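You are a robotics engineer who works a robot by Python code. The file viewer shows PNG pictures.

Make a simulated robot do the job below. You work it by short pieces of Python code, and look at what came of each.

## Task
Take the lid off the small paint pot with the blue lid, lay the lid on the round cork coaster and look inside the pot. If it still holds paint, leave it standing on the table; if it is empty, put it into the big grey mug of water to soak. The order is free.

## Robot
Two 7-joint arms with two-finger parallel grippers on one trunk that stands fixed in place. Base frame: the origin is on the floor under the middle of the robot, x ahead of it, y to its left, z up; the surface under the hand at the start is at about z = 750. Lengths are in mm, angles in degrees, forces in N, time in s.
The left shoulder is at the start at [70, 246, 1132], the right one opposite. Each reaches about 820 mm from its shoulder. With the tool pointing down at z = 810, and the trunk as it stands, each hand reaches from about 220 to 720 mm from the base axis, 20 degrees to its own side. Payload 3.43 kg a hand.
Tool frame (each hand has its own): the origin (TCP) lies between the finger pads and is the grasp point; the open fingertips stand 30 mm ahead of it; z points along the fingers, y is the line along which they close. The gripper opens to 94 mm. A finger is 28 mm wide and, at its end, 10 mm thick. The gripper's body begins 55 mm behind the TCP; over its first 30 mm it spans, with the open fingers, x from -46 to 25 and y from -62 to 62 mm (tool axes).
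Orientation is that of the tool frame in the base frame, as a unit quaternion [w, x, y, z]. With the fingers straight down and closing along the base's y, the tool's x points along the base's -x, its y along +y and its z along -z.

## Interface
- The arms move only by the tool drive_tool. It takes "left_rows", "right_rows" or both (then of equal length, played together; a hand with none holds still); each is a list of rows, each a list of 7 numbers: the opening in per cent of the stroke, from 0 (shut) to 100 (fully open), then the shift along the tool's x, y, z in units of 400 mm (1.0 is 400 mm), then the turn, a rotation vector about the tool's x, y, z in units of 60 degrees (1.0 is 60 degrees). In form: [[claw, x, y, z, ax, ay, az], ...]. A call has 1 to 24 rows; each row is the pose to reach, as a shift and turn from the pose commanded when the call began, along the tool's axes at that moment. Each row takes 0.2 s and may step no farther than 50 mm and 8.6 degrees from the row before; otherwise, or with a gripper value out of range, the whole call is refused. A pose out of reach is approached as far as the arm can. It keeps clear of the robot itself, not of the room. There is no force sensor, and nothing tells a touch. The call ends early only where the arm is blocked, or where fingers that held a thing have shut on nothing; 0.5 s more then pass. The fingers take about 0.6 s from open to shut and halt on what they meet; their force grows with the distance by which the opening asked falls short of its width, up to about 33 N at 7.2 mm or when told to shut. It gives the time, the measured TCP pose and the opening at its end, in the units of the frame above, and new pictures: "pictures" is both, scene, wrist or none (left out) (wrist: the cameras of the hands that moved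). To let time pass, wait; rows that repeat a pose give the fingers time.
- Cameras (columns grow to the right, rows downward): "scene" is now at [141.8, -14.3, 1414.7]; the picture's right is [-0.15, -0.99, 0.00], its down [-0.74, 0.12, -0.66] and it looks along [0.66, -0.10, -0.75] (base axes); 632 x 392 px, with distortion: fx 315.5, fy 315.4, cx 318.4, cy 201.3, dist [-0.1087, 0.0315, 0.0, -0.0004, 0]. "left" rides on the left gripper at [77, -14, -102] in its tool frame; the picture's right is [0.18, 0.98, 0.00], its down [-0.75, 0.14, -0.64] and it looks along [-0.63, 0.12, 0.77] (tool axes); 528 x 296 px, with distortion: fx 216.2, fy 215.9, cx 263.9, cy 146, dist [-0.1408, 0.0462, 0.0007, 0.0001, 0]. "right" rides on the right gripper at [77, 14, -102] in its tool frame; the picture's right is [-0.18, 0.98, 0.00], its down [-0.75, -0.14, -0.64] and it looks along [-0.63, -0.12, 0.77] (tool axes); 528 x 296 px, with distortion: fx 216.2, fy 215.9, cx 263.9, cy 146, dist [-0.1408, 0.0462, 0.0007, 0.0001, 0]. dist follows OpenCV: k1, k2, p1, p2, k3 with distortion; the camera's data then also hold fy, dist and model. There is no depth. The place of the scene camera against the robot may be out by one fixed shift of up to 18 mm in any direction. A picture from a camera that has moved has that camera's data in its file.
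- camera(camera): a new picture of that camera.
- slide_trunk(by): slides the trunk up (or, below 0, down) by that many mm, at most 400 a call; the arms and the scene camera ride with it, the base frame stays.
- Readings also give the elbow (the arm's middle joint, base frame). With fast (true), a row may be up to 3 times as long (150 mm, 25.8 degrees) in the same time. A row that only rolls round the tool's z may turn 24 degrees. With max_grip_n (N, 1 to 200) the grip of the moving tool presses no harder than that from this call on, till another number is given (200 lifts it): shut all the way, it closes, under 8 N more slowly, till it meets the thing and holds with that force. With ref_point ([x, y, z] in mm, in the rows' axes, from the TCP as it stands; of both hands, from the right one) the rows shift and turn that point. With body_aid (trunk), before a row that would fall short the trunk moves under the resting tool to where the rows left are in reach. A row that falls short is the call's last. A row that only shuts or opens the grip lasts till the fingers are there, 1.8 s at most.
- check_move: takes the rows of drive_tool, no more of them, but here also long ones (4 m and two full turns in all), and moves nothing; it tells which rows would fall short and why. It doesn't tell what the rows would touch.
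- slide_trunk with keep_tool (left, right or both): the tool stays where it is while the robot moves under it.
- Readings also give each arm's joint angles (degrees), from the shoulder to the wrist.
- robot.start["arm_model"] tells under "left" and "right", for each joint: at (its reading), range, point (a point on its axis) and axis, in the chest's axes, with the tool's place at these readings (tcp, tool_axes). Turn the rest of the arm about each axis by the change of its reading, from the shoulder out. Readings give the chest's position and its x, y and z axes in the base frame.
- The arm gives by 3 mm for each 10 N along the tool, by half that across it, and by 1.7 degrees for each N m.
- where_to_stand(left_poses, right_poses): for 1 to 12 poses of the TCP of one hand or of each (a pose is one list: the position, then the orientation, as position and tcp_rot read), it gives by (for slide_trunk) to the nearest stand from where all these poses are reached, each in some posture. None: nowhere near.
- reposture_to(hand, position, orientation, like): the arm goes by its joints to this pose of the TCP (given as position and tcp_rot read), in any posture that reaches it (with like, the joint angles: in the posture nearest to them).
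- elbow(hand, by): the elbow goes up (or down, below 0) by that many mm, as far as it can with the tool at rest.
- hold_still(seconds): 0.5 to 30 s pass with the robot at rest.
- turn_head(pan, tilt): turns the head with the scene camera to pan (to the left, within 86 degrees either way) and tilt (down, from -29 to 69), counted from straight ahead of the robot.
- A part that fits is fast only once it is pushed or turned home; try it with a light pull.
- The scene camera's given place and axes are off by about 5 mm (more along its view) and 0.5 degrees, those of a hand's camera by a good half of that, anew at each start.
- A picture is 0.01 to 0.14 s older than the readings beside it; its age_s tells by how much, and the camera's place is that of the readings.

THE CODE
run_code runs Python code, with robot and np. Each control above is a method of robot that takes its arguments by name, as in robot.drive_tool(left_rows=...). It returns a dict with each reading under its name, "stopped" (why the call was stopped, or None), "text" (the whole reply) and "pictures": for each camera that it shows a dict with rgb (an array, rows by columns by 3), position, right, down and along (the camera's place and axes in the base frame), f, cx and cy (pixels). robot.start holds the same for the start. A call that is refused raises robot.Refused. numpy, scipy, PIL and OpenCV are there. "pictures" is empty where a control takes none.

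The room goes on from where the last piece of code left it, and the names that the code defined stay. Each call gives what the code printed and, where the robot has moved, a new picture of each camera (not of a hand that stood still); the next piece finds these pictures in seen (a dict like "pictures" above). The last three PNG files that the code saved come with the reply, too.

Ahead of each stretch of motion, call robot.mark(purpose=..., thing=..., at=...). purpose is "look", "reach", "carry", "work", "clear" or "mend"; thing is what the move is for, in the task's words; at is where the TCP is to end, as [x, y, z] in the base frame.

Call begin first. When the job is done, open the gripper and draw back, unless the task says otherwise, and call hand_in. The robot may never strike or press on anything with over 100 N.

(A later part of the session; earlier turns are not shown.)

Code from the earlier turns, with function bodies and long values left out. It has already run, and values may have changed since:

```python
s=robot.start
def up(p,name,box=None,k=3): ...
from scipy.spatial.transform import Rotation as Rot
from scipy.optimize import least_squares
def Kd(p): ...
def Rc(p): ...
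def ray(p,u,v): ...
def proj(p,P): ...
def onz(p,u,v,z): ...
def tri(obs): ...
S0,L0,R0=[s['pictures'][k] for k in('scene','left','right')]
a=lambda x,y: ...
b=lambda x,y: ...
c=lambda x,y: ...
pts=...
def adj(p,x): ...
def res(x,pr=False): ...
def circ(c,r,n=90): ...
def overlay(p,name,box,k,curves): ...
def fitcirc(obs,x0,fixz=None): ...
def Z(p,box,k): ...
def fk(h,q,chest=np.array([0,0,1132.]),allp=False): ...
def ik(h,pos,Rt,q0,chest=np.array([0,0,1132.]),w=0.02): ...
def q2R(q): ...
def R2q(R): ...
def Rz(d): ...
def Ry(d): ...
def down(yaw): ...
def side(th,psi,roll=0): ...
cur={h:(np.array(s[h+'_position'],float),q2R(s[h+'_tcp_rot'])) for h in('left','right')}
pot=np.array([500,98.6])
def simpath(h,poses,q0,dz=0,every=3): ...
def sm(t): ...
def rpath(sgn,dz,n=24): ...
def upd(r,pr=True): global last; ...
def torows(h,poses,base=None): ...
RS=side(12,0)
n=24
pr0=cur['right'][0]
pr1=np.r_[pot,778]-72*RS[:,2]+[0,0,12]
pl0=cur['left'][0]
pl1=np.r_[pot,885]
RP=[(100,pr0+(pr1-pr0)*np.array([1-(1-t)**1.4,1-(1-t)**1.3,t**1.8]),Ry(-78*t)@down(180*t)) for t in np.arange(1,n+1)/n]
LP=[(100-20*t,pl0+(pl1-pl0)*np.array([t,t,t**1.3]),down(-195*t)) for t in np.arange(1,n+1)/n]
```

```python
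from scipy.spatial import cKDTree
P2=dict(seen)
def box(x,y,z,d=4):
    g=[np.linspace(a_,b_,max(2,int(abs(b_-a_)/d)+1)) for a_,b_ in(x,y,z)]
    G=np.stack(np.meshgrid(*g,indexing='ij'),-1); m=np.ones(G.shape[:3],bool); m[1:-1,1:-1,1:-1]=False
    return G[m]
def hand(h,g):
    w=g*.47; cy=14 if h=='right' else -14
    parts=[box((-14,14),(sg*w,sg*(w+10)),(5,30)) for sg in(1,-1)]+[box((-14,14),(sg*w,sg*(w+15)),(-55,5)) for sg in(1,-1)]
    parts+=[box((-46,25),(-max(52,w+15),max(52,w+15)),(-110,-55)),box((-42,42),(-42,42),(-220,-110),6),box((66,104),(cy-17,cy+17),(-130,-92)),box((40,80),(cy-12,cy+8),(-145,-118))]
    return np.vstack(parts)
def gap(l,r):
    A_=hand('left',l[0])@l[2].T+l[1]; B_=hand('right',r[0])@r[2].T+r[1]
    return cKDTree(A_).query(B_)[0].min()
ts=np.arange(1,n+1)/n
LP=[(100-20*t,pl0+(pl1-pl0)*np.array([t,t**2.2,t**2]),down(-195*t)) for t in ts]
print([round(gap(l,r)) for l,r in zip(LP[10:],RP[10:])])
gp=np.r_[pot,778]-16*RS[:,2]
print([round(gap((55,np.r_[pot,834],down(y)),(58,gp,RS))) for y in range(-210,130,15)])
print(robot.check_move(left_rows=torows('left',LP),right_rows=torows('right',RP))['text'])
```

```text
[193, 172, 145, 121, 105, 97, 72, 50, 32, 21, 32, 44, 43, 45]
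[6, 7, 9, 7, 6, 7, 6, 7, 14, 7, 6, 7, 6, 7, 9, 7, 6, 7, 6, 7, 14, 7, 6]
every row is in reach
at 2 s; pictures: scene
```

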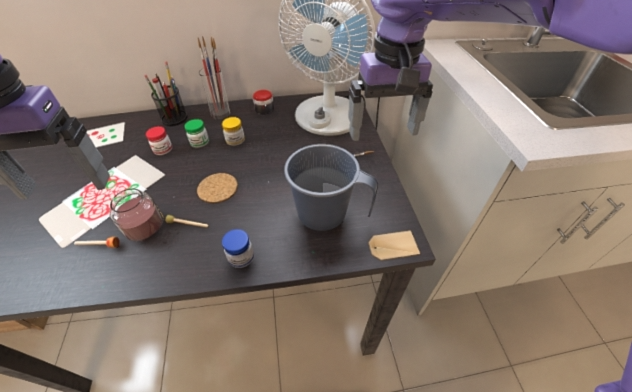

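```python
pl1=np.array([503,118,915.])
LP=[(100-20*t,pl0+(pl1-pl0)*np.array([t,t**2.2,t**2]),down(-195*t)) for t in ts]
gs=[round(gap(l,r)) for l,r in zip(LP[10:],RP[10:])]; print(gs); assert min(gs)>30
robot.mark(purpose='reach',thing='small paint pot with the blue lid',at=[float(v) for v in pr1])
upd(robot.drive_tool(left_rows=torows('left',LP),right_rows=torows('right',RP)))
```

```text
[197, 177, 152, 131, 117, 108, 83, 66, 51, 43, 49, 63, 73, 78]
left [502.7, 116.9, 916.3] [-0.001, 0.991, -0.132, -0.001] w 75.1 [117.1, 33.8, 69.0, 97.3, -37.9, -99.3, -106.6] [303.7, 384.2, 1142.2]
right [430.8, 97.7, 804.9] [-0.001, 0.777, 0.003, 0.629] w 93.8 [105.2, -20.4, 51.2, 104.9, -102.8, -124.0, 4.4] [329.7, -125.1, 1083.0]
stopped None t 7.7 chest [-0.0, -0.1, 1031.7]
at 8 s; pictures: scene, right, left
```

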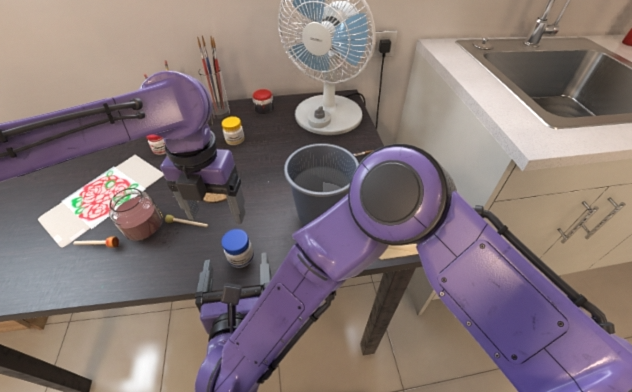

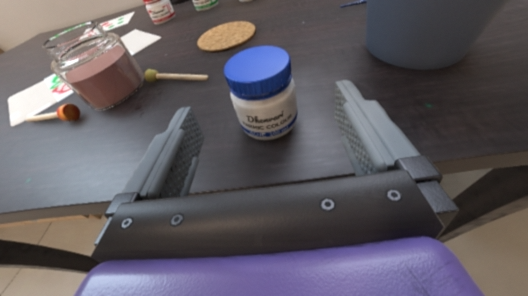

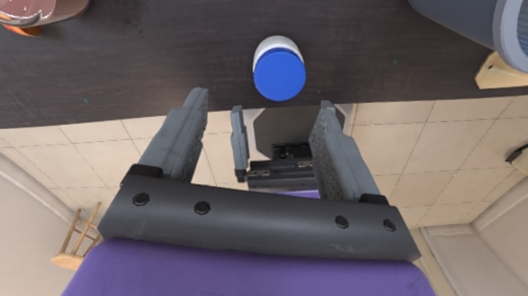

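```python
P3=dict(seen)
up(P3['right'],'a.png',(210,35,315,145),9); up(P3['left'],'b.png',(240,25,320,110),11); up(P3['scene'],'c.png',(150,130,290,350),5)
```

```text
at 8 s; pictures: a.png, b.png, c.png
```

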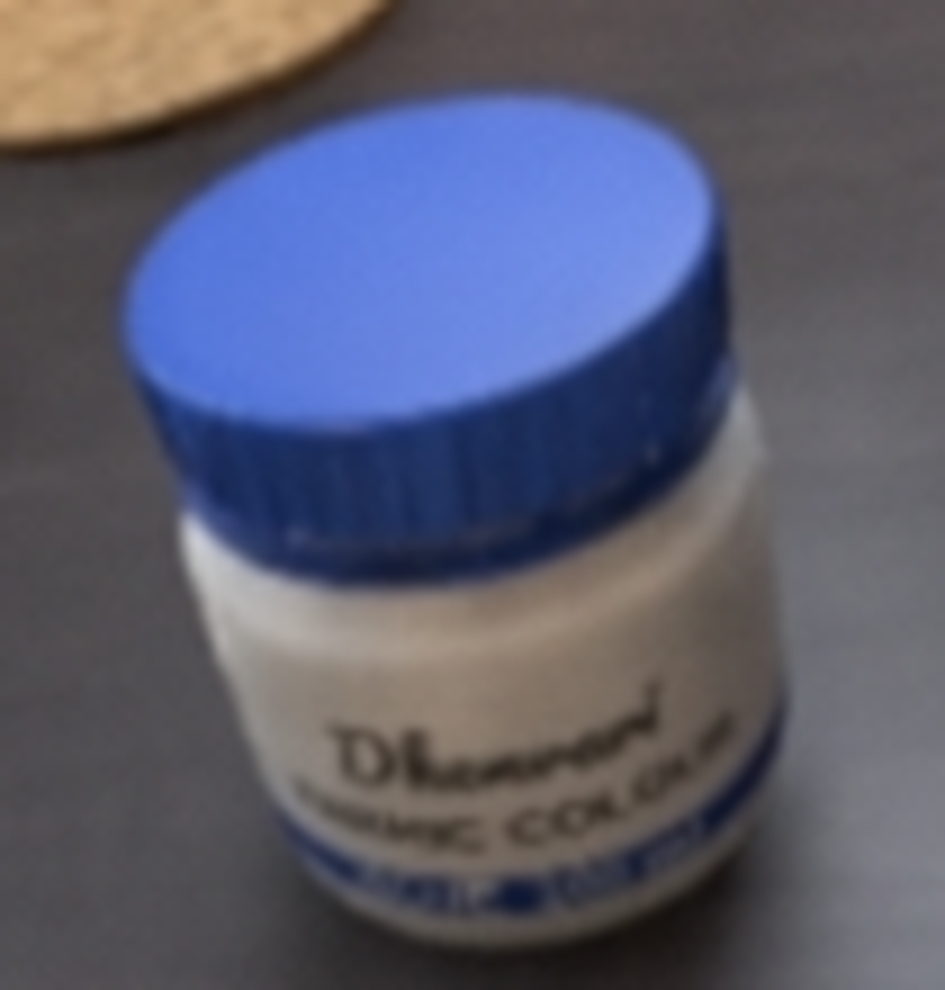

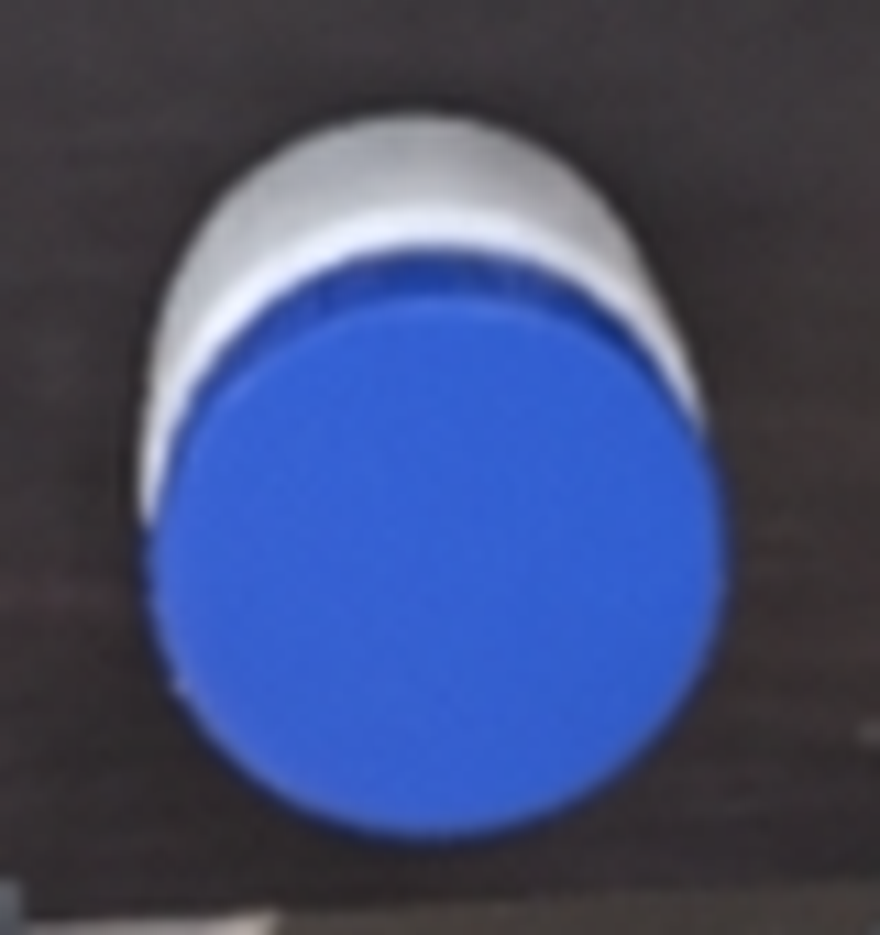

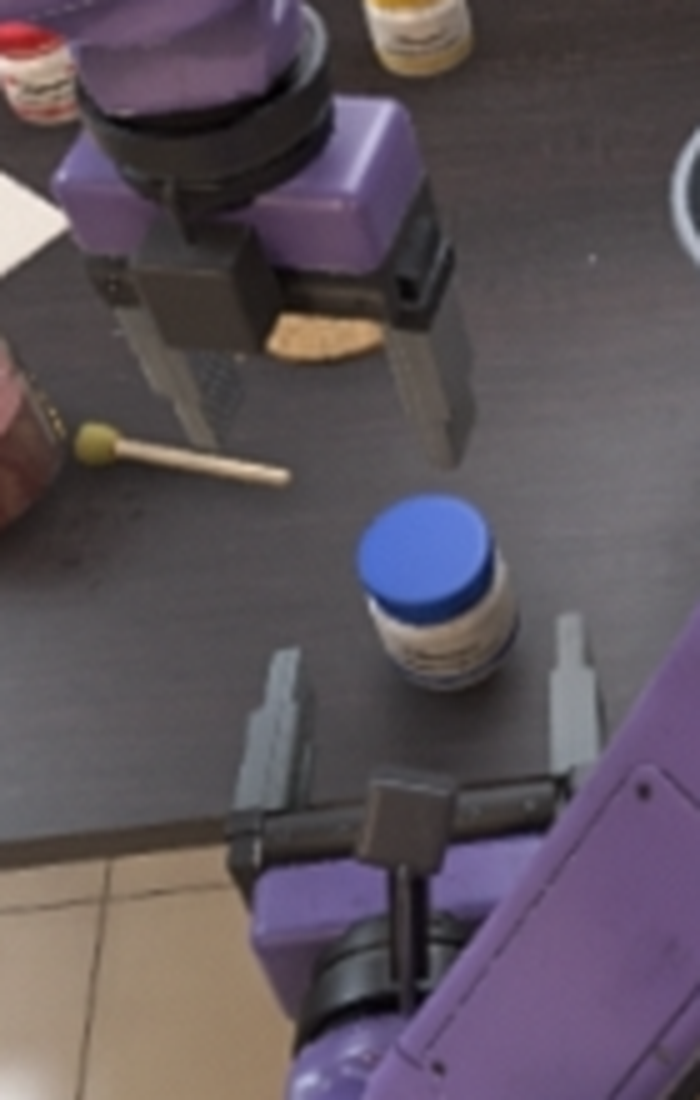

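```python
def adjc(p,x):   # error fixed in the camera's own frame
    M=Rc(p).T; return adj(p,np.r_[M@x[:3],M@x[3:]])
name={}
for D in (s['pictures'],P2,P3):
    for k,p in D.items(): name[id(p)]=k
A3=Z(P3['right'],(210,35),9);B3=Z(P3['left'],(240,25),11);C3=Z(P3['scene'],(150,130),5)
A=Z(S0,(222,245),18);B=Z(L0,(140,0),18)
lidobs=[A3(124,325),A3(180,215),A3(320,125),A3(520,92),A3(660,128),A3(715,205),A3(660,305),A3(520,385),A3(320,428),A3(180,402),
B3(150,570),B3(215,395),B3(440,295),B3(640,365),B3(727,560),B3(655,745),B3(440,840),B3(230,755),
C3(357,565),C3(435,493),C3(494,540),C3(415,599),
A(192,400),A(250,275),A(430,190),A(560,240),A(615,350),A(560,480),A(380,568),A(240,515),B(187,490),B(240,340),B(400,285),B(570,370),B(668,580),B(600,745),B(460,797),B(280,700)]
def speck(p,u,v,r=4):
    im=p['rgb'].astype(float); g=im[...,1]-im[...,0]; u=int(round(u));v=int(round(v))
    w=g[v-r:v+r+1,u-r:u+r+1]; w=w-np.median(w); w=np.clip(w-.4*w.max(),0,None); yy,xx=np.mgrid[-r:r+1,-r:r+1]
    return (p,u+(w*xx).sum()/w.sum(),v+(w*yy).sum()/w.sum())
print(proj(P3['right'],[489,-50.4,753]),proj(P3['left'],[489,-50.4,753]),proj(P3['left'],onz(L0,305,33,754)))
pts2=[o for i,o in enumerate(pts) if i not in(6,8,11,2)]
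pts2.append([speck(*a(968,727)),speck(*b(421,34)),speck(P3['right'],429,105),speck(P3['left'],*proj(P3['left'],[489,-50.4,753])[0])])
pts2.append([speck(L0,305,33),speck(P3['left'],86,101)])
pts2.append(pts[2]+[C3(290,478),(P3['right'],207.5,77)])
print([[o[1:] for o in P] for P in pts2[-3:-1]])
idx={'scene':0,'left':6,'right':12}
def res2(x,pr=False):
    cache={}
    def C(p):
        if id(p) not in cache: i=idx[name[id(p)]]; cache[id(p)]=adjc(p,x[i:i+6])
        return cache[id(p)]
    r=[]
    for o in pts2:
        oo=[(C(p),u,v) for p,u,v in o]; X,e=tri(oo)
        if pr: print(X,e)
        for p,u,v in oo: r+=list((proj(p,X)[0]-[u,v])/0.5)
    l=[(np.linalg.norm(onz(C(p),u,v,x[20])[:2]-x[18:20])-x[21])/.5 for p,u,v in lidobs]
    if pr: print(np.array(l)*.5)
    return np.r_[r,l,x[:3]/10,x[3:6]/.4,x[6:9]/2,x[9:12]/.25,x[12:15]/2,x[15:18]/.25]
f2=least_squares(res2,np.r_[np.zeros(18),500,98,816,25],loss='soft_l1'); print(f2.x[:18].reshape(3,6),f2.x[18:]); res2(f2.x,True)
print('raw',fitcirc(lidobs[:18],[500,98,816,25]))
CAL={k:f2.x[i:i+6] for k,i in idx.items()}
def cal(D,k): return adjc(D[k],CAL[k])
cx,cy,zt,rl=f2.x[18:]
overlay(cal(P3,'right'),'a.png',(210,35,315,145),9,[circ([cx,cy,z],r) for z,r in[(zt,rl),(zt-16,rl+.5),(790,28),(760,28),(753,25)]])
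L3=cal(P3,'left');print('edge',[onz(L3,u,v,753) for u,v in[(270,107.8),(400,101),(100,120.5)]])
```

```text
[[427.67 103.32]] [[396.53  59.98]] [[82.76 98.77]]
[[(np.float64(313.18110236220474), np.float64(274.43307086614175)), (np.float64(104.55844155844156), np.float64(8.03896103896104)), (np.float64(428.2988505747126), np.float64(105.09578544061303)), (np.float64(394.4301075268817), np.float64(61.13978494623656))], [(np.float64(304.5974025974026), np.float64(32.41558441558441)), (np.float64(85.27145359019265), np.float64(100.23117338003503))]]
[[-5.9   6.53 -6.06 -0.11 -0.05  0.12]
 [ 0.57 -0.07 -0.88  0.14  0.02  0.06]
 [ 0.93 -0.91  2.37  0.07  0.01  0.07]] [499.19 100.05 815.53  25.61]
[908.51 223.03 813.69] [0.1, 0.4, 0.6]
[890.95 327.33 815.88] [0.6, 0.4, 0.3]
[ 778.87 -262.08  759.57] [0.1, 0.1, 0.2]
[782.64 304.07 752.85] [0.5, 0.5, 0.3]
[880.46 405.47 755.66] [0.4, 0.3, 0.2]
[710.09  31.05 752.69] [0.5, 0.5]
[902.38 119.64 811.48] [0.8, 0.8]
[618.32 261.59 764.46] [1.4, 1.0, 0.5]
[698.27 268.03 752.32] [0.1, 0.1]
[488.17 -49.48 752.51] [0.4, 0.3, 0.4, 0.2]
[468.83 381.66 750.82] [0.2, 0.2]
[589.68 173.92 755.84] [0.6, 1.0, 0.2, 0.2, 0.7]
[-0.39 -1.    0.27  0.04 -0.28  0.01 -0.24 -0.52  0.16  0.25 -0.02  0.28
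 -0.25 -0.17 -0.17  0.17 -0.06 -0.53  0.48 -0.27  1.41 -1.43 -0.12 -0.52
  0.39 -0.43 -0.07 -0.4   0.4  -0.12  0.49  0.56  0.3   0.16  0.49  0.18
  0.82 -0.01]
raw (array([498.46, 100.96, 815.96,  25.55]), array([ 0.1, -0.6,  0.6,  0.3, -0.1,  0.2, -0.1, -0.3,  0.5,  0.7, -0.1,
        0.2, -0.3, -0.2, -0.2,  0.1, -0.1, -0.6, -0. ]))
edge [array([430.5 , 112.12, 753.  ]), array([430.39, -74.07, 753.  ]), array([433.73, 375.84, 753.  ])]
at 8 s; pictures: a.png
```

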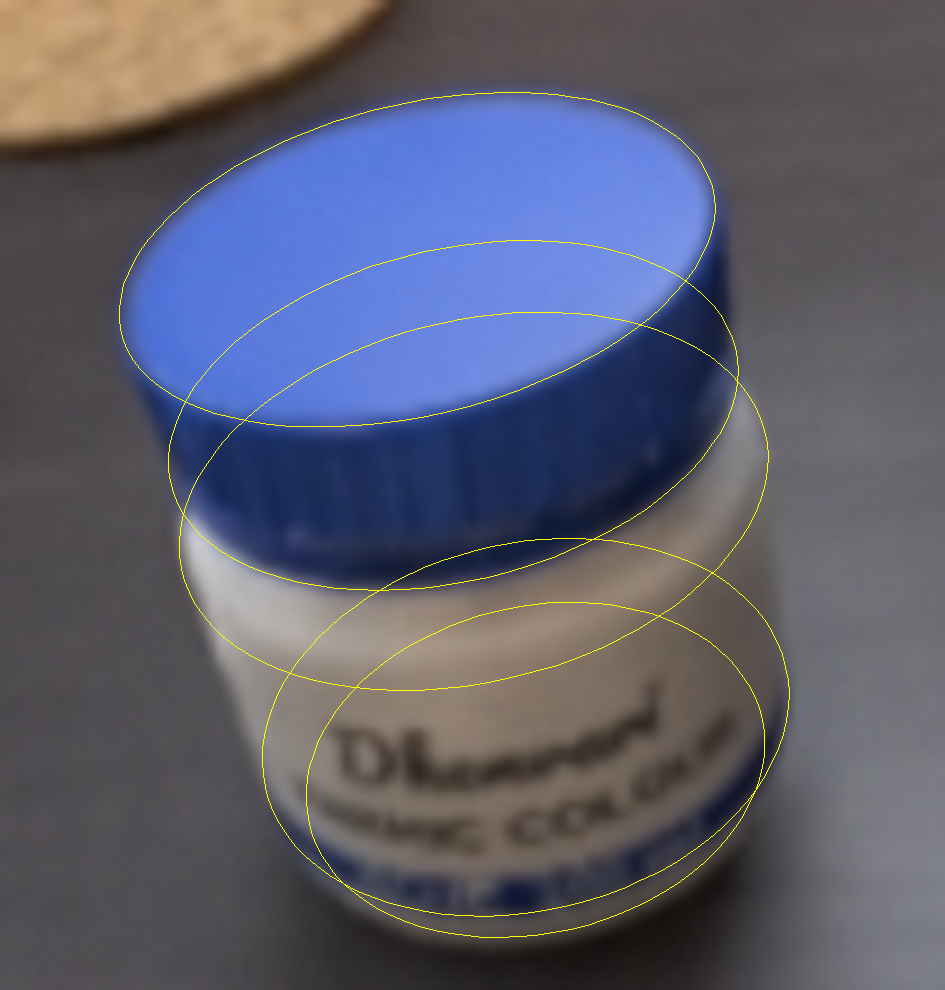

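```python
pot=np.array([499.1,100.2])
gp=np.r_[pot,774]-15*RS[:,2]
pr0=cur['right'][0]; pl0=cur['left'][0]; pl1=np.r_[pot,853]
ts=np.arange(1,8)/7
RP=[(100-15*t,pr0+(gp-pr0)*sm(t),RS) for t in ts]
LP=[(80-8*t,pl0+(pl1-pl0)*np.array([1-(1-t)**2,1-(1-t)**2,sm(t)]),down(-195-50*t)) for t in ts]
print([round(gap(l,r)) for l,r in zip(LP,RP)])
ck=robot.check_move(left_rows=torows('left',LP),right_rows=torows('right',RP))['text'];print(ck); assert 'every row' in ck
robot.mark(purpose='reach',thing='small paint pot with the blue lid',at=[float(v) for v in gp])
r=robot.drive_tool(left_rows=torows('left',LP),right_rows=torows('right',RP),pictures='wrist');upd(r);print(gp)
P4=r['pictures']
overlay(cal(P4,'right'),'a.png',(150,50,390,230),5,[circ([*pot,z],r_) for z,r_ in[(zt,rl),(zt-16,rl+.5)]])
overlay(cal(P4,'left'),'b.png',(170,40,370,190),6,[circ([*pot,zt],rl)])
```

```text
[75, 67, 58, 43, 30, 23, 20]
every row is in reach
left [499.9, 100.8, 851.8] [0.002, 0.844, -0.536, 0.0] w 68.8 [101.8, 34.0, 77.5, 98.5, -50.5, -99.4, -151.6] [323.5, 389.7, 1077.6]
right [482.7, 100.9, 777.5] [0.0, 0.777, -0.005, 0.629] w 78.9 [91.8, -13.2, 52.4, 94.3, -120.6, -118.3, -8.7] [345.8, -154.8, 1024.0]
stopped None t 9.9 chest [0.2, -0.6, 1032.8]
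[484.43 100.2  777.12]
at 10 s; pictures: scene, right, left, a.png, b.png
```

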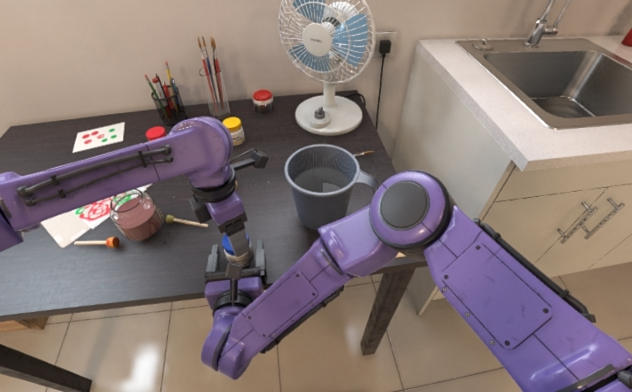

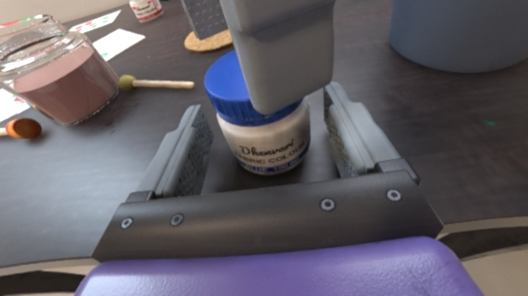

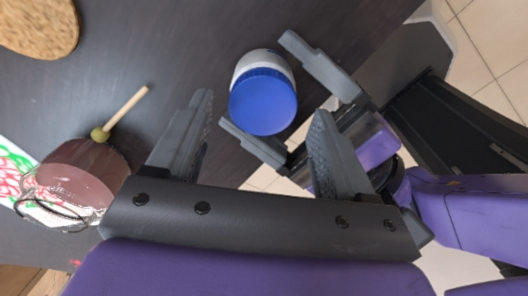

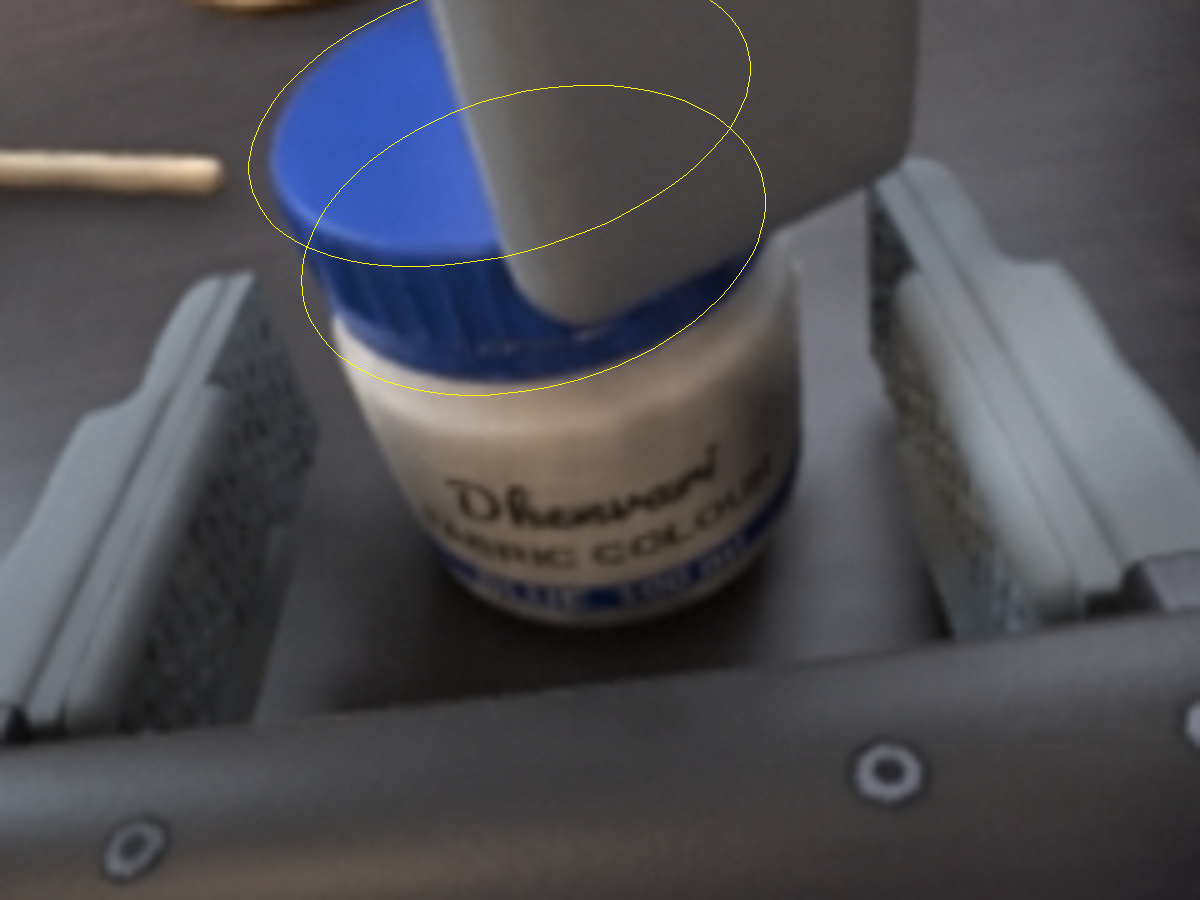

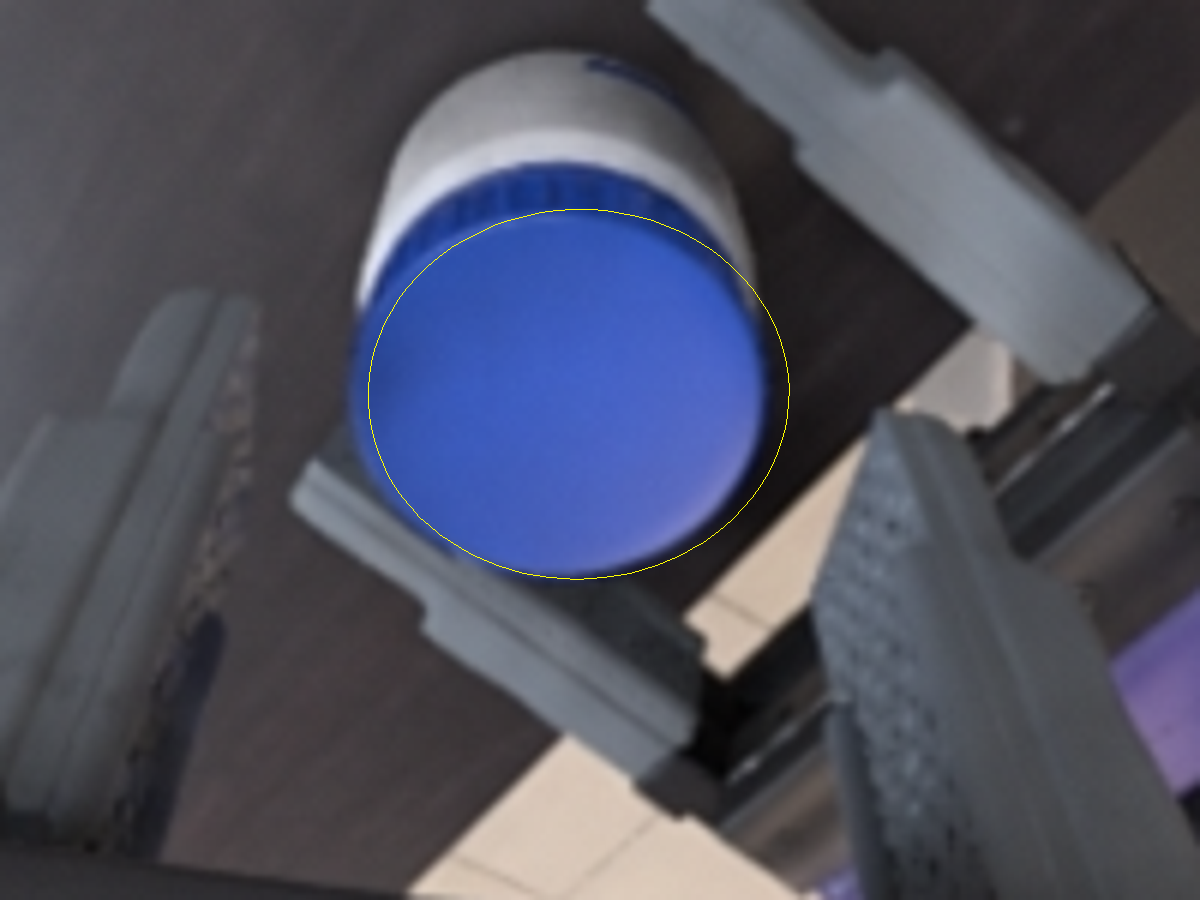

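```python
cmd={'left':(pl1.copy(),down(-245)),'right':(gp.copy(),RS)}
def go(left=None,right=None,check=True,**kw):
    a_={}
    if left: a_['left_rows']=torows('left',left,cmd['left'])
    if right: a_['right_rows']=torows('right',right,cmd['right'])
    if check:
        ck=robot.check_move(**a_)['text']
        assert 'every row' in ck, ck
    r=robot.drive_tool(**a_,**kw); upd(r)
    for h,P in(('left',left),('right',right)):
        if P: cmd[h]=(np.array(P[-1][1],float),P[-1][2]) if not r['stopped'] else cur[h]
        print(h,'meas-cmd',cur[h][0]-cmd[h][0],np.degrees(Rot.from_matrix(cur[h][1]@cmd[h][1].T).as_rotvec()))
    if r['stopped']: print(r['text'])
    return r
gp2=gp+[3,-0.7,0]
robot.mark(purpose='reach',thing='small paint pot with the blue lid',at=[float(v) for v in gp2])
r=go(right=[(72,gp2,RS),(0,gp2,RS)],pictures='both')
P5=dict(r['pictures']); P5['left']=robot.camera(camera='left')['pictures']['left']
overlay(cal(P5,'right'),'a.png',(150,40,390,230),5,[circ([*pot,z],r_) for z,r_ in[(zt,rl),(zt-16,rl+.5)]])
pl,Rl=cur['left']; w=r['left_gripper_width']/2
overlay(cal(P5,'left'),'b.png',(170,40,370,190),6,[circ([*pot,zt],rl)]+[np.array([[14,sg*w,-20],[14,sg*w,30],[-14,sg*w,30],[-14,sg*w,-20]])@Rl.T+pl for sg in(1,-1)])
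```

```text
left [499.9, 100.8, 851.9] [0.002, 0.844, -0.536, 0.0] w 68.8 [101.8, 34.0, 77.5, 98.5, -50.4, -99.4, -151.5] [323.5, 389.7, 1077.6]
right [485.0, 101.2, 777.1] [0.001, 0.778, -0.005, 0.628] w 52.7 [92.0, -13.3, 52.2, 93.9, -120.8, -117.6, -9.0] [345.8, -154.8, 1024.0]
stopped None t 11.4 chest [0.2, -0.5, 1032.8]
left meas-cmd [ 0.8  0.6 -1.1] [-0.19  0.12  0.16]
right meas-cmd [-2.43  1.7  -0.02] [ 0.27  0.18 -0.52]
at 11 s; pictures: scene, right, a.png, b.png
```

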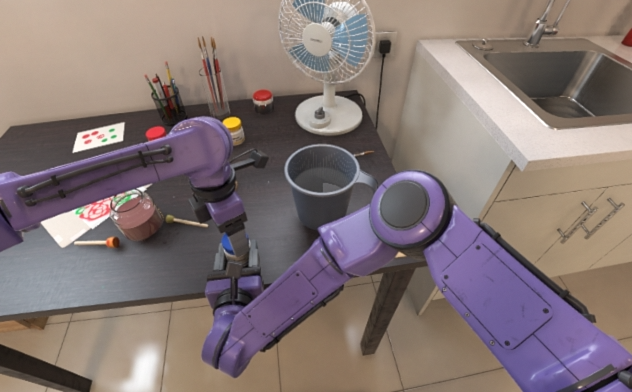

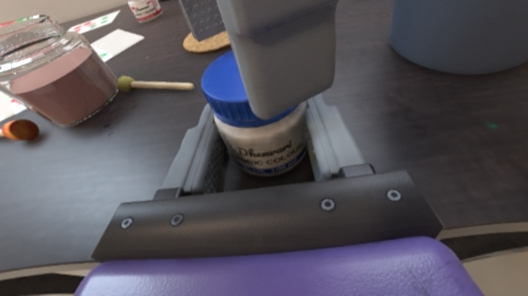

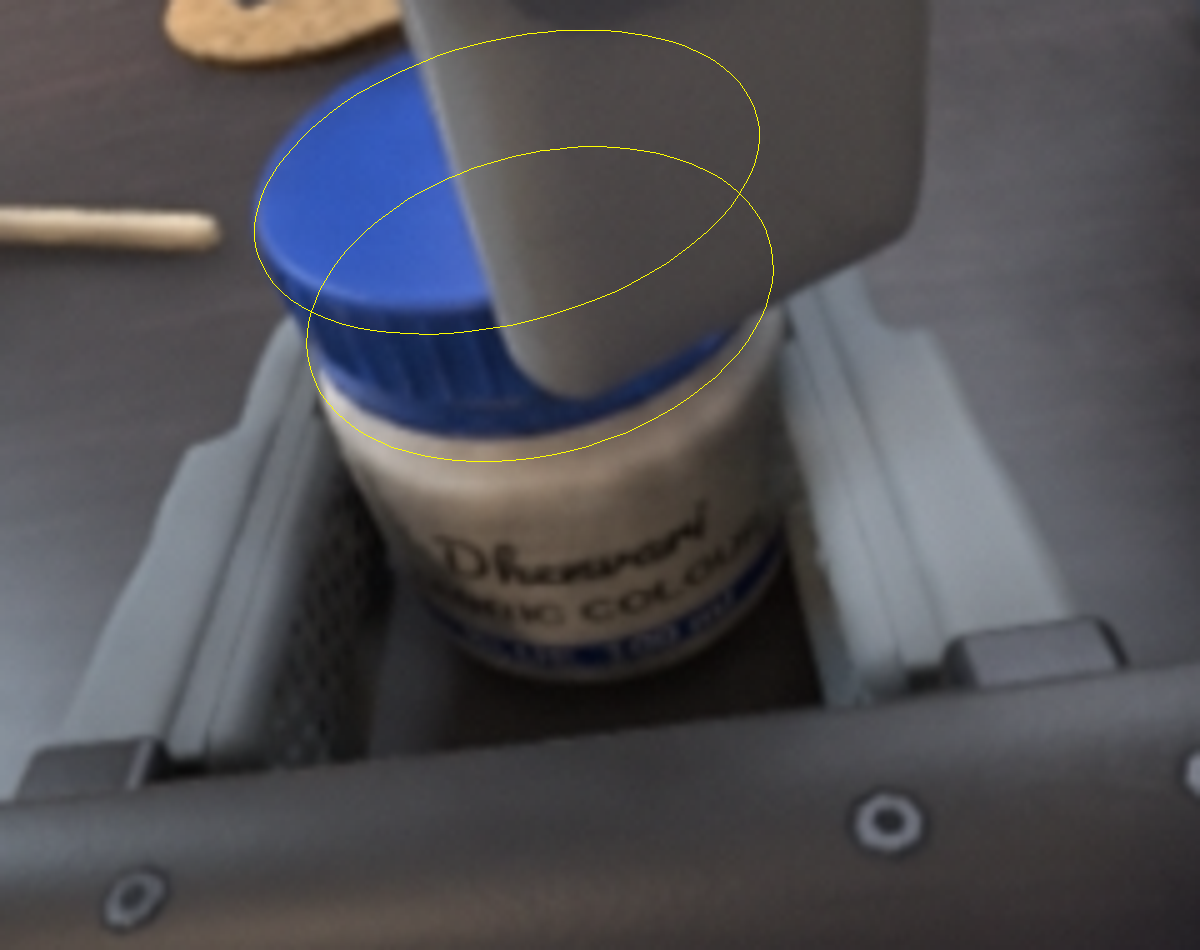

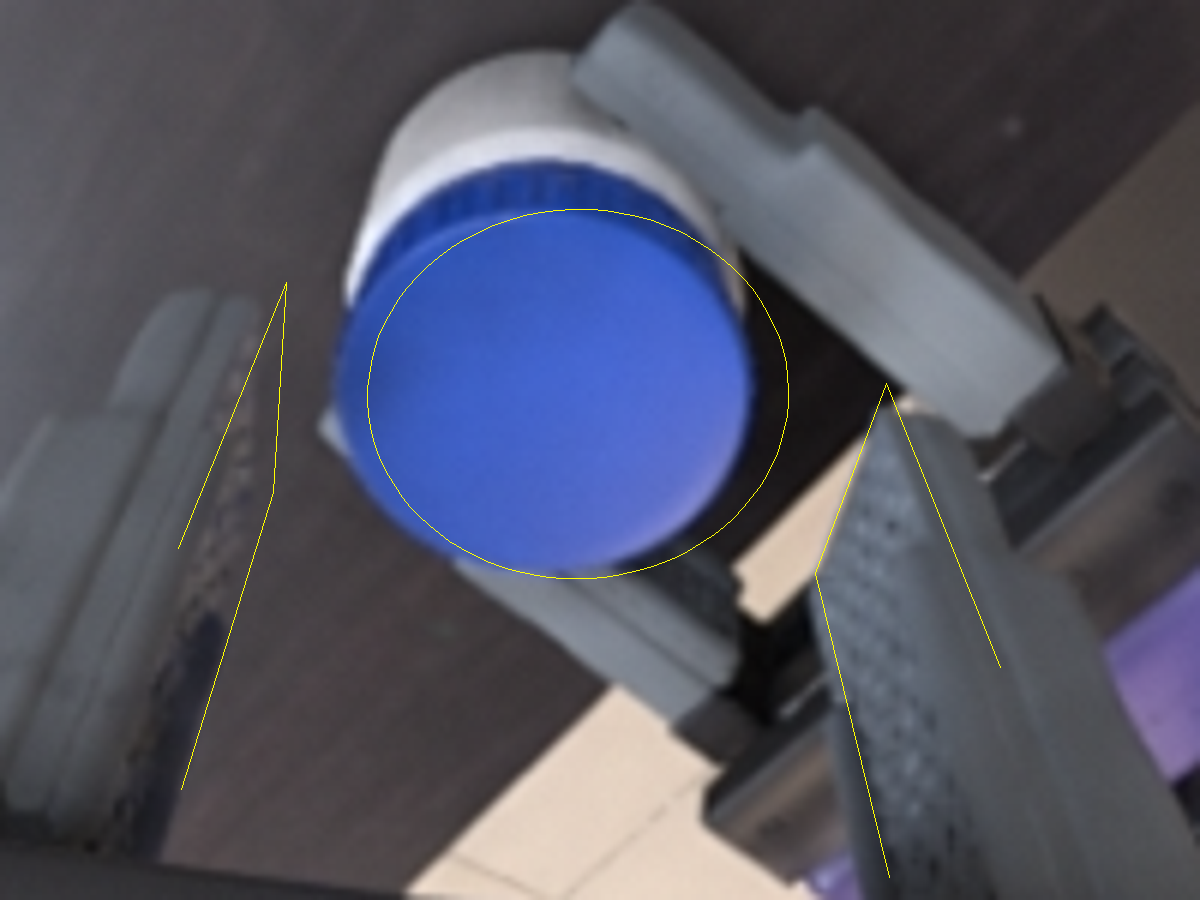

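```python
up(P5['left'],'a.png',(90,170,430,270),5); up(P5['right'],'b.png',(90,165,450,265),5)
```

```text
at 11 s; pictures: a.png, b.png
```

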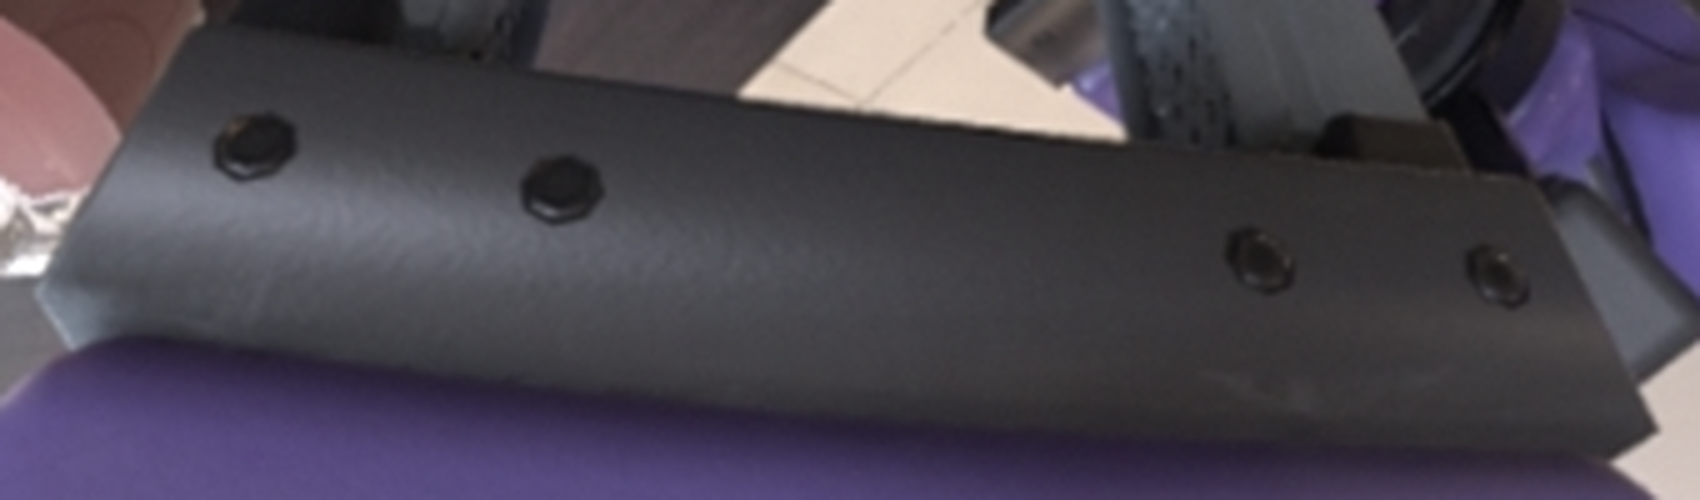

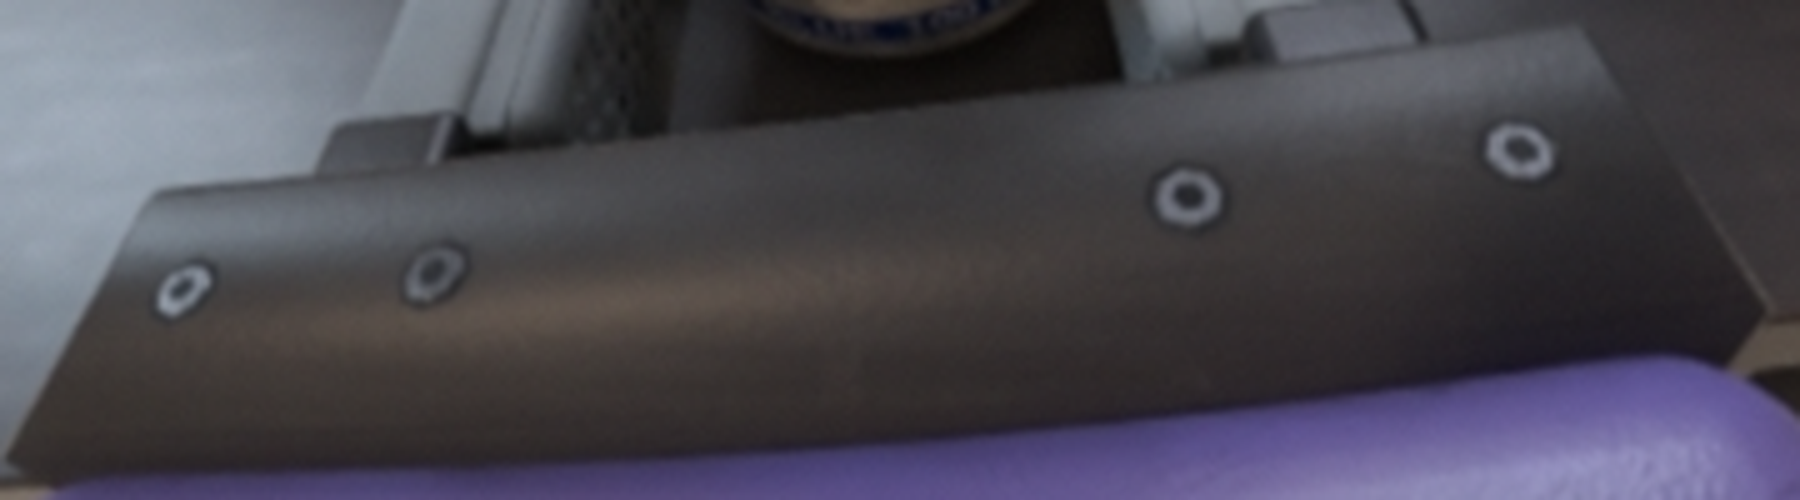

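```python
for D in (P4,P5):
    for k,p in D.items(): name[id(p)]=k
def intool(p,h):
    q=dict(p); P,R=cur[h]; q['position']=R.T@(p['position']-P)
    for k in('right','down','along'): q[k]=R.T@p[k]
    return q
TL=intool(P5['left'],'left');TR=intool(P5['right'],'right');print(TL['position'],TR['position'])
tl=Z(TL,(90,170),5);tr=Z(TR,(90,165),5);tb=Z(TL,(170,40),6)
# symmetric pairs: (obs at -y, obs at +y)
sym=[[(tl(255,146),tl(1498,275)),(tr(184,289),tr(1520,150))],[(tl(562,188),tl(1260,260)),(tr(435,273),tr(1188,197))],[(tl(195,25),tl(1532,183)),(tr(156,191),tr(1582,27))],[(tl(35,290),tl(1660,430)),(tr(5,463),tr(1768,310))],[(tb(252,300),tb(878,408))]]
B4=Z(P4['left'],(170,40),6);A4=Z(P4['right'],(150,50),5);B5=Z(P5['left'],(170,40),6);A5=Z(P5['right'],(150,40),5)
lid4=lidobs+[B4(353,390),B4(560,213),B4(765,390),B4(560,574),B4(705,520),B4(410,520),B4(700,265),A4(272,155),A4(330,55),A4(330,228),A4(440,250)]
lid5=[B5(338,385),B5(545,210),B5(750,385),B5(545,572),B5(690,518),B5(400,520),B5(690,265),B5(410,255),A5(257,210),A5(320,108),A5(320,288),A5(430,306)]
shots=[id(p) for D in(s['pictures'],P3,P4,P5) for k,p in D.items() if k!='scene']
def res3(x,pr=False):
    cache={}
    def C(p):
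        if id(p) not in cache:
            i=idx[name[id(p)]]; q=adjc(p,x[i:i+6])
            if id(p) in shots:
                j=min(shots.index(id(p)),5)
                if p is P5['left']: j=shots.index(id(P4['left']))
                if p is P5['right']: j=shots.index(id(P4['right']))
                q=adj(q,x[24+6*j:30+6*j])
            cache[id(p)]=q
        return cache[id(p)]
    r=[]
    for o in pts2:
        oo=[(C(p),u,v) for p,u,v in o]; X,e=tri(oo)
        if pr: print(X,e)
        for p,u,v in oo: r+=list((proj(p,X)[0]-[u,v])/0.5)
    for S in sym:
        A_=np.zeros((3,3));b_=np.zeros(3)
        for pair in S:
            for (p,u,v),m in zip(pair,(-1,1)):
                o,d=ray(C(p),u,v);o=o*[1,m,1];d=d*[1,m,1];M=np.eye(3)-np.outer(d,d);A_+=M;b_+=M@o
        X=np.linalg.solve(A_,b_); e=[]
        for pair in S:
            for (p,u,v),m in zip(pair,(-1,1)): e+=list((proj(C(p),X*[1,m,1])[0]-[u,v])/.4)
        r+=e
        if pr: print('sym',X,np.array(e)*.4)
    r+=[(X[1]-34.4)/.7]
    l=[(np.linalg.norm(onz(C(p),u,v,x[20])[:2]-x[18:20])-x[21])/.4 for p,u,v in lid4]+[(np.linalg.norm(onz(C(p),u,v,x[20])[:2]-x[22:24])-x[21])/.4 for p,u,v in lid5]
    if pr: print(np.array(l)*.4)
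    return np.r_[r,l,x[:3]/10,x[3:6]/.4,x[6:9]/2,x[9:12]/.3,x[12:15]/2,x[15:18]/.3,(x[24:].reshape(-1,6)/[.6,.6,.6,.15,.15,.15]).ravel()]
name[id(TL)]='left';name[id(TR)]='right'
f3=least_squares(res3,np.r_[f2.x,502,101,np.zeros(36)],max_nfev=15); print(f3.x[:18].reshape(3,6),f3.x[18:24],f3.x[24:].reshape(-1,6)); res3(f3.x,True)
print([k for k in P4])
```

```text
[  76.9   -15.67 -101.69] [  78.37   14.09 -101.7 ]
[[-6.23 11.09 -7.9   0.19 -0.01  0.03]
 [ 3.11 -1.27 -2.01 -0.02 -0.02 -0.14]
 [-0.41  2.03  3.24  0.19  0.08 -0.01]] [499.   100.18 813.3   25.73 500.7  101.55] [[-0.16 -0.08  0.   -0.03  0.04  0.04]
 [-0.04 -0.12 -0.25  0.02  0.05 -0.08]
 [ 0.47 -1.06 -0.05  0.01 -0.06 -0.14]
 [-0.12  1.29 -0.21  0.24  0.02 -0.08]
 [-0.28  0.22 -0.13  0.01 -0.    0.03]
 [ 0.17 -0.28  0.64  0.03  0.03  0.01]]
[911.02 224.23 811.93] [0.4, 0.5, 0.9]
[893.25 329.18 813.91] [0.7, 0.4, 0.5]
[ 780.54 -263.42  759.07] [0.1, 0.1, 0.1]
[784.18 305.46 750.65] [0.4, 0.5, 0.2]
[882.27 407.42 753.62] [0.5, 0.5, 0.3]
[711.23  30.97 751.11] [0.6, 0.6]
[904.48 120.28 810.46] [0.9, 0.9]
[618.98 262.68 762.07] [1.4, 0.9, 0.9]
[699.73 269.21 749.42] [0.0, 0.0]
[488.2  -50.13 750.04] [0.7, 0.3, 0.6, 0.3]
[468.2  382.91 751.83] [0.4, 0.4]
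[590.32 174.52 753.36] [0.7, 0.8, 0.2, 0.5, 0.5]
sym [ 27.35  37.48 -68.71] [ 0.08 -0.25  0.07 -0.16  0.06  0.2   0.06  0.19]
sym [ 27.42  20.5  -68.79] [ 0.   -0.    0.06 -0.3   0.07  0.1   0.04  0.19]
sym [ 26.41  44.93 -60.37] [-0.04 -0.1   0.   -0.09  0.    0.59 -0.2  -0.52]
sym [ 26.64  44.76 -78.37] [-0.14  0.41 -0.27  0.26 -0.13 -0.72  0.09  0.03]
sym [13.8  35.58 27.32] [-0.02  0.17  0.02 -0.19]
[-0.21 -0.82  0.47  0.13 -0.38 -0.19 -0.38 -0.5   0.35  0.46 -0.03  0.27
 -0.11  0.1   0.14  0.47  0.2  -0.42  0.86 -0.51  1.04 -1.06 -0.14 -0.53
  0.41 -0.46 -0.15 -0.42  0.47 -0.08  0.48  0.55  0.36  0.28  0.61  0.25
  0.86 -0.   -0.04 -0.31 -0.21  0.09 -0.17  0.31 -0.58 -0.36 -0.82 -0.35
  0.01 -0.34  0.15  0.18 -0.32 -0.27 -0.4   0.19 -0.28  0.75  0.48  0.14
 -0.19]
['right', 'left']
at 11 s; pictures: none, as the robot has not moved
```

```python
CAL={k:f3.x[i:i+6] for k,i in idx.items()}; zt=813.3; rl=25.7; TZ=750.3; pot=np.array([500.7,101.5])
lg=np.array([500.2,100.8,832.0]); p0=cmd['left'][0]
robot.mark(purpose='reach',thing='blue lid',at=[500.7,101.5,831.0])
r=go(left=[(72,p0+(lg-p0)*sm(t),down(-245-10*t)) for t in(1/3,2/3,1)]+[(0,lg,down(-255))],pictures='none')
robot.mark(purpose='work',thing='blue lid',at=[500.7,101.5,834.0])
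assert 45<r['left_gripper_width']<54
P6=robot.camera(camera='right')['pictures']
angs=[8,22,40,60,80,100,115]
r=go(left=[(0,lg+[0,0,3.5*a_/360],down(-255+a_)) for a_ in angs],pictures='both')
P7=dict(r['pictures']); P7['right']=robot.camera(camera='right')['pictures']['right']
up(P6['right'],'a.png',(130,0,410,200),4);up(P7['right'],'b.png',(130,0,410,200),4)
```

```text
left [502.1, 101.0, 830.3] [0.0, 0.794, -0.607, 0.002] w 49.7 [98.6, 34.0, 77.9, 98.2, -54.0, -98.1, -161.9] [322.5, 384.8, 1063.8]
right [485.0, 101.1, 777.2] [0.0, 0.778, -0.005, 0.629] w 52.7 [92.0, -13.2, 52.2, 93.9, -120.9, -117.6, -8.9] [345.8, -154.8, 1024.0]
stopped None t 13.3 chest [0.1, -0.4, 1032.8]
left meas-cmd [ 1.9  0.2 -1.7] [-0.14 -0.18  0.21]
right meas-cmd [-2.43  1.6   0.08] [ 0.36  0.09 -0.45]
left [500.6, 99.9, 832.3] [-0.001, 0.94, 0.341, 0.003] w 49.7 [115.7, 27.7, 57.5, 98.2, -46.0, -81.2, -56.8] [320.8, 358.0, 1135.0]
right [485.0, 101.5, 777.2] [0.004, 0.779, -0.004, 0.627] w 52.7 [92.2, -13.2, 52.3, 94.0, -120.8, -117.3, -9.5] [348.8, -156.7, 1026.0]
stopped None t 15.2 chest [0.2, -0.6, 1032.5]
left meas-cmd [ 0.4  -0.9  -0.82] [ 0.23 -0.28 -0.12]
right meas-cmd [-2.43  2.    0.08] [-0.07  0.34 -0.64]
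at 15 s; pictures: scene, left, a.png, b.png
```

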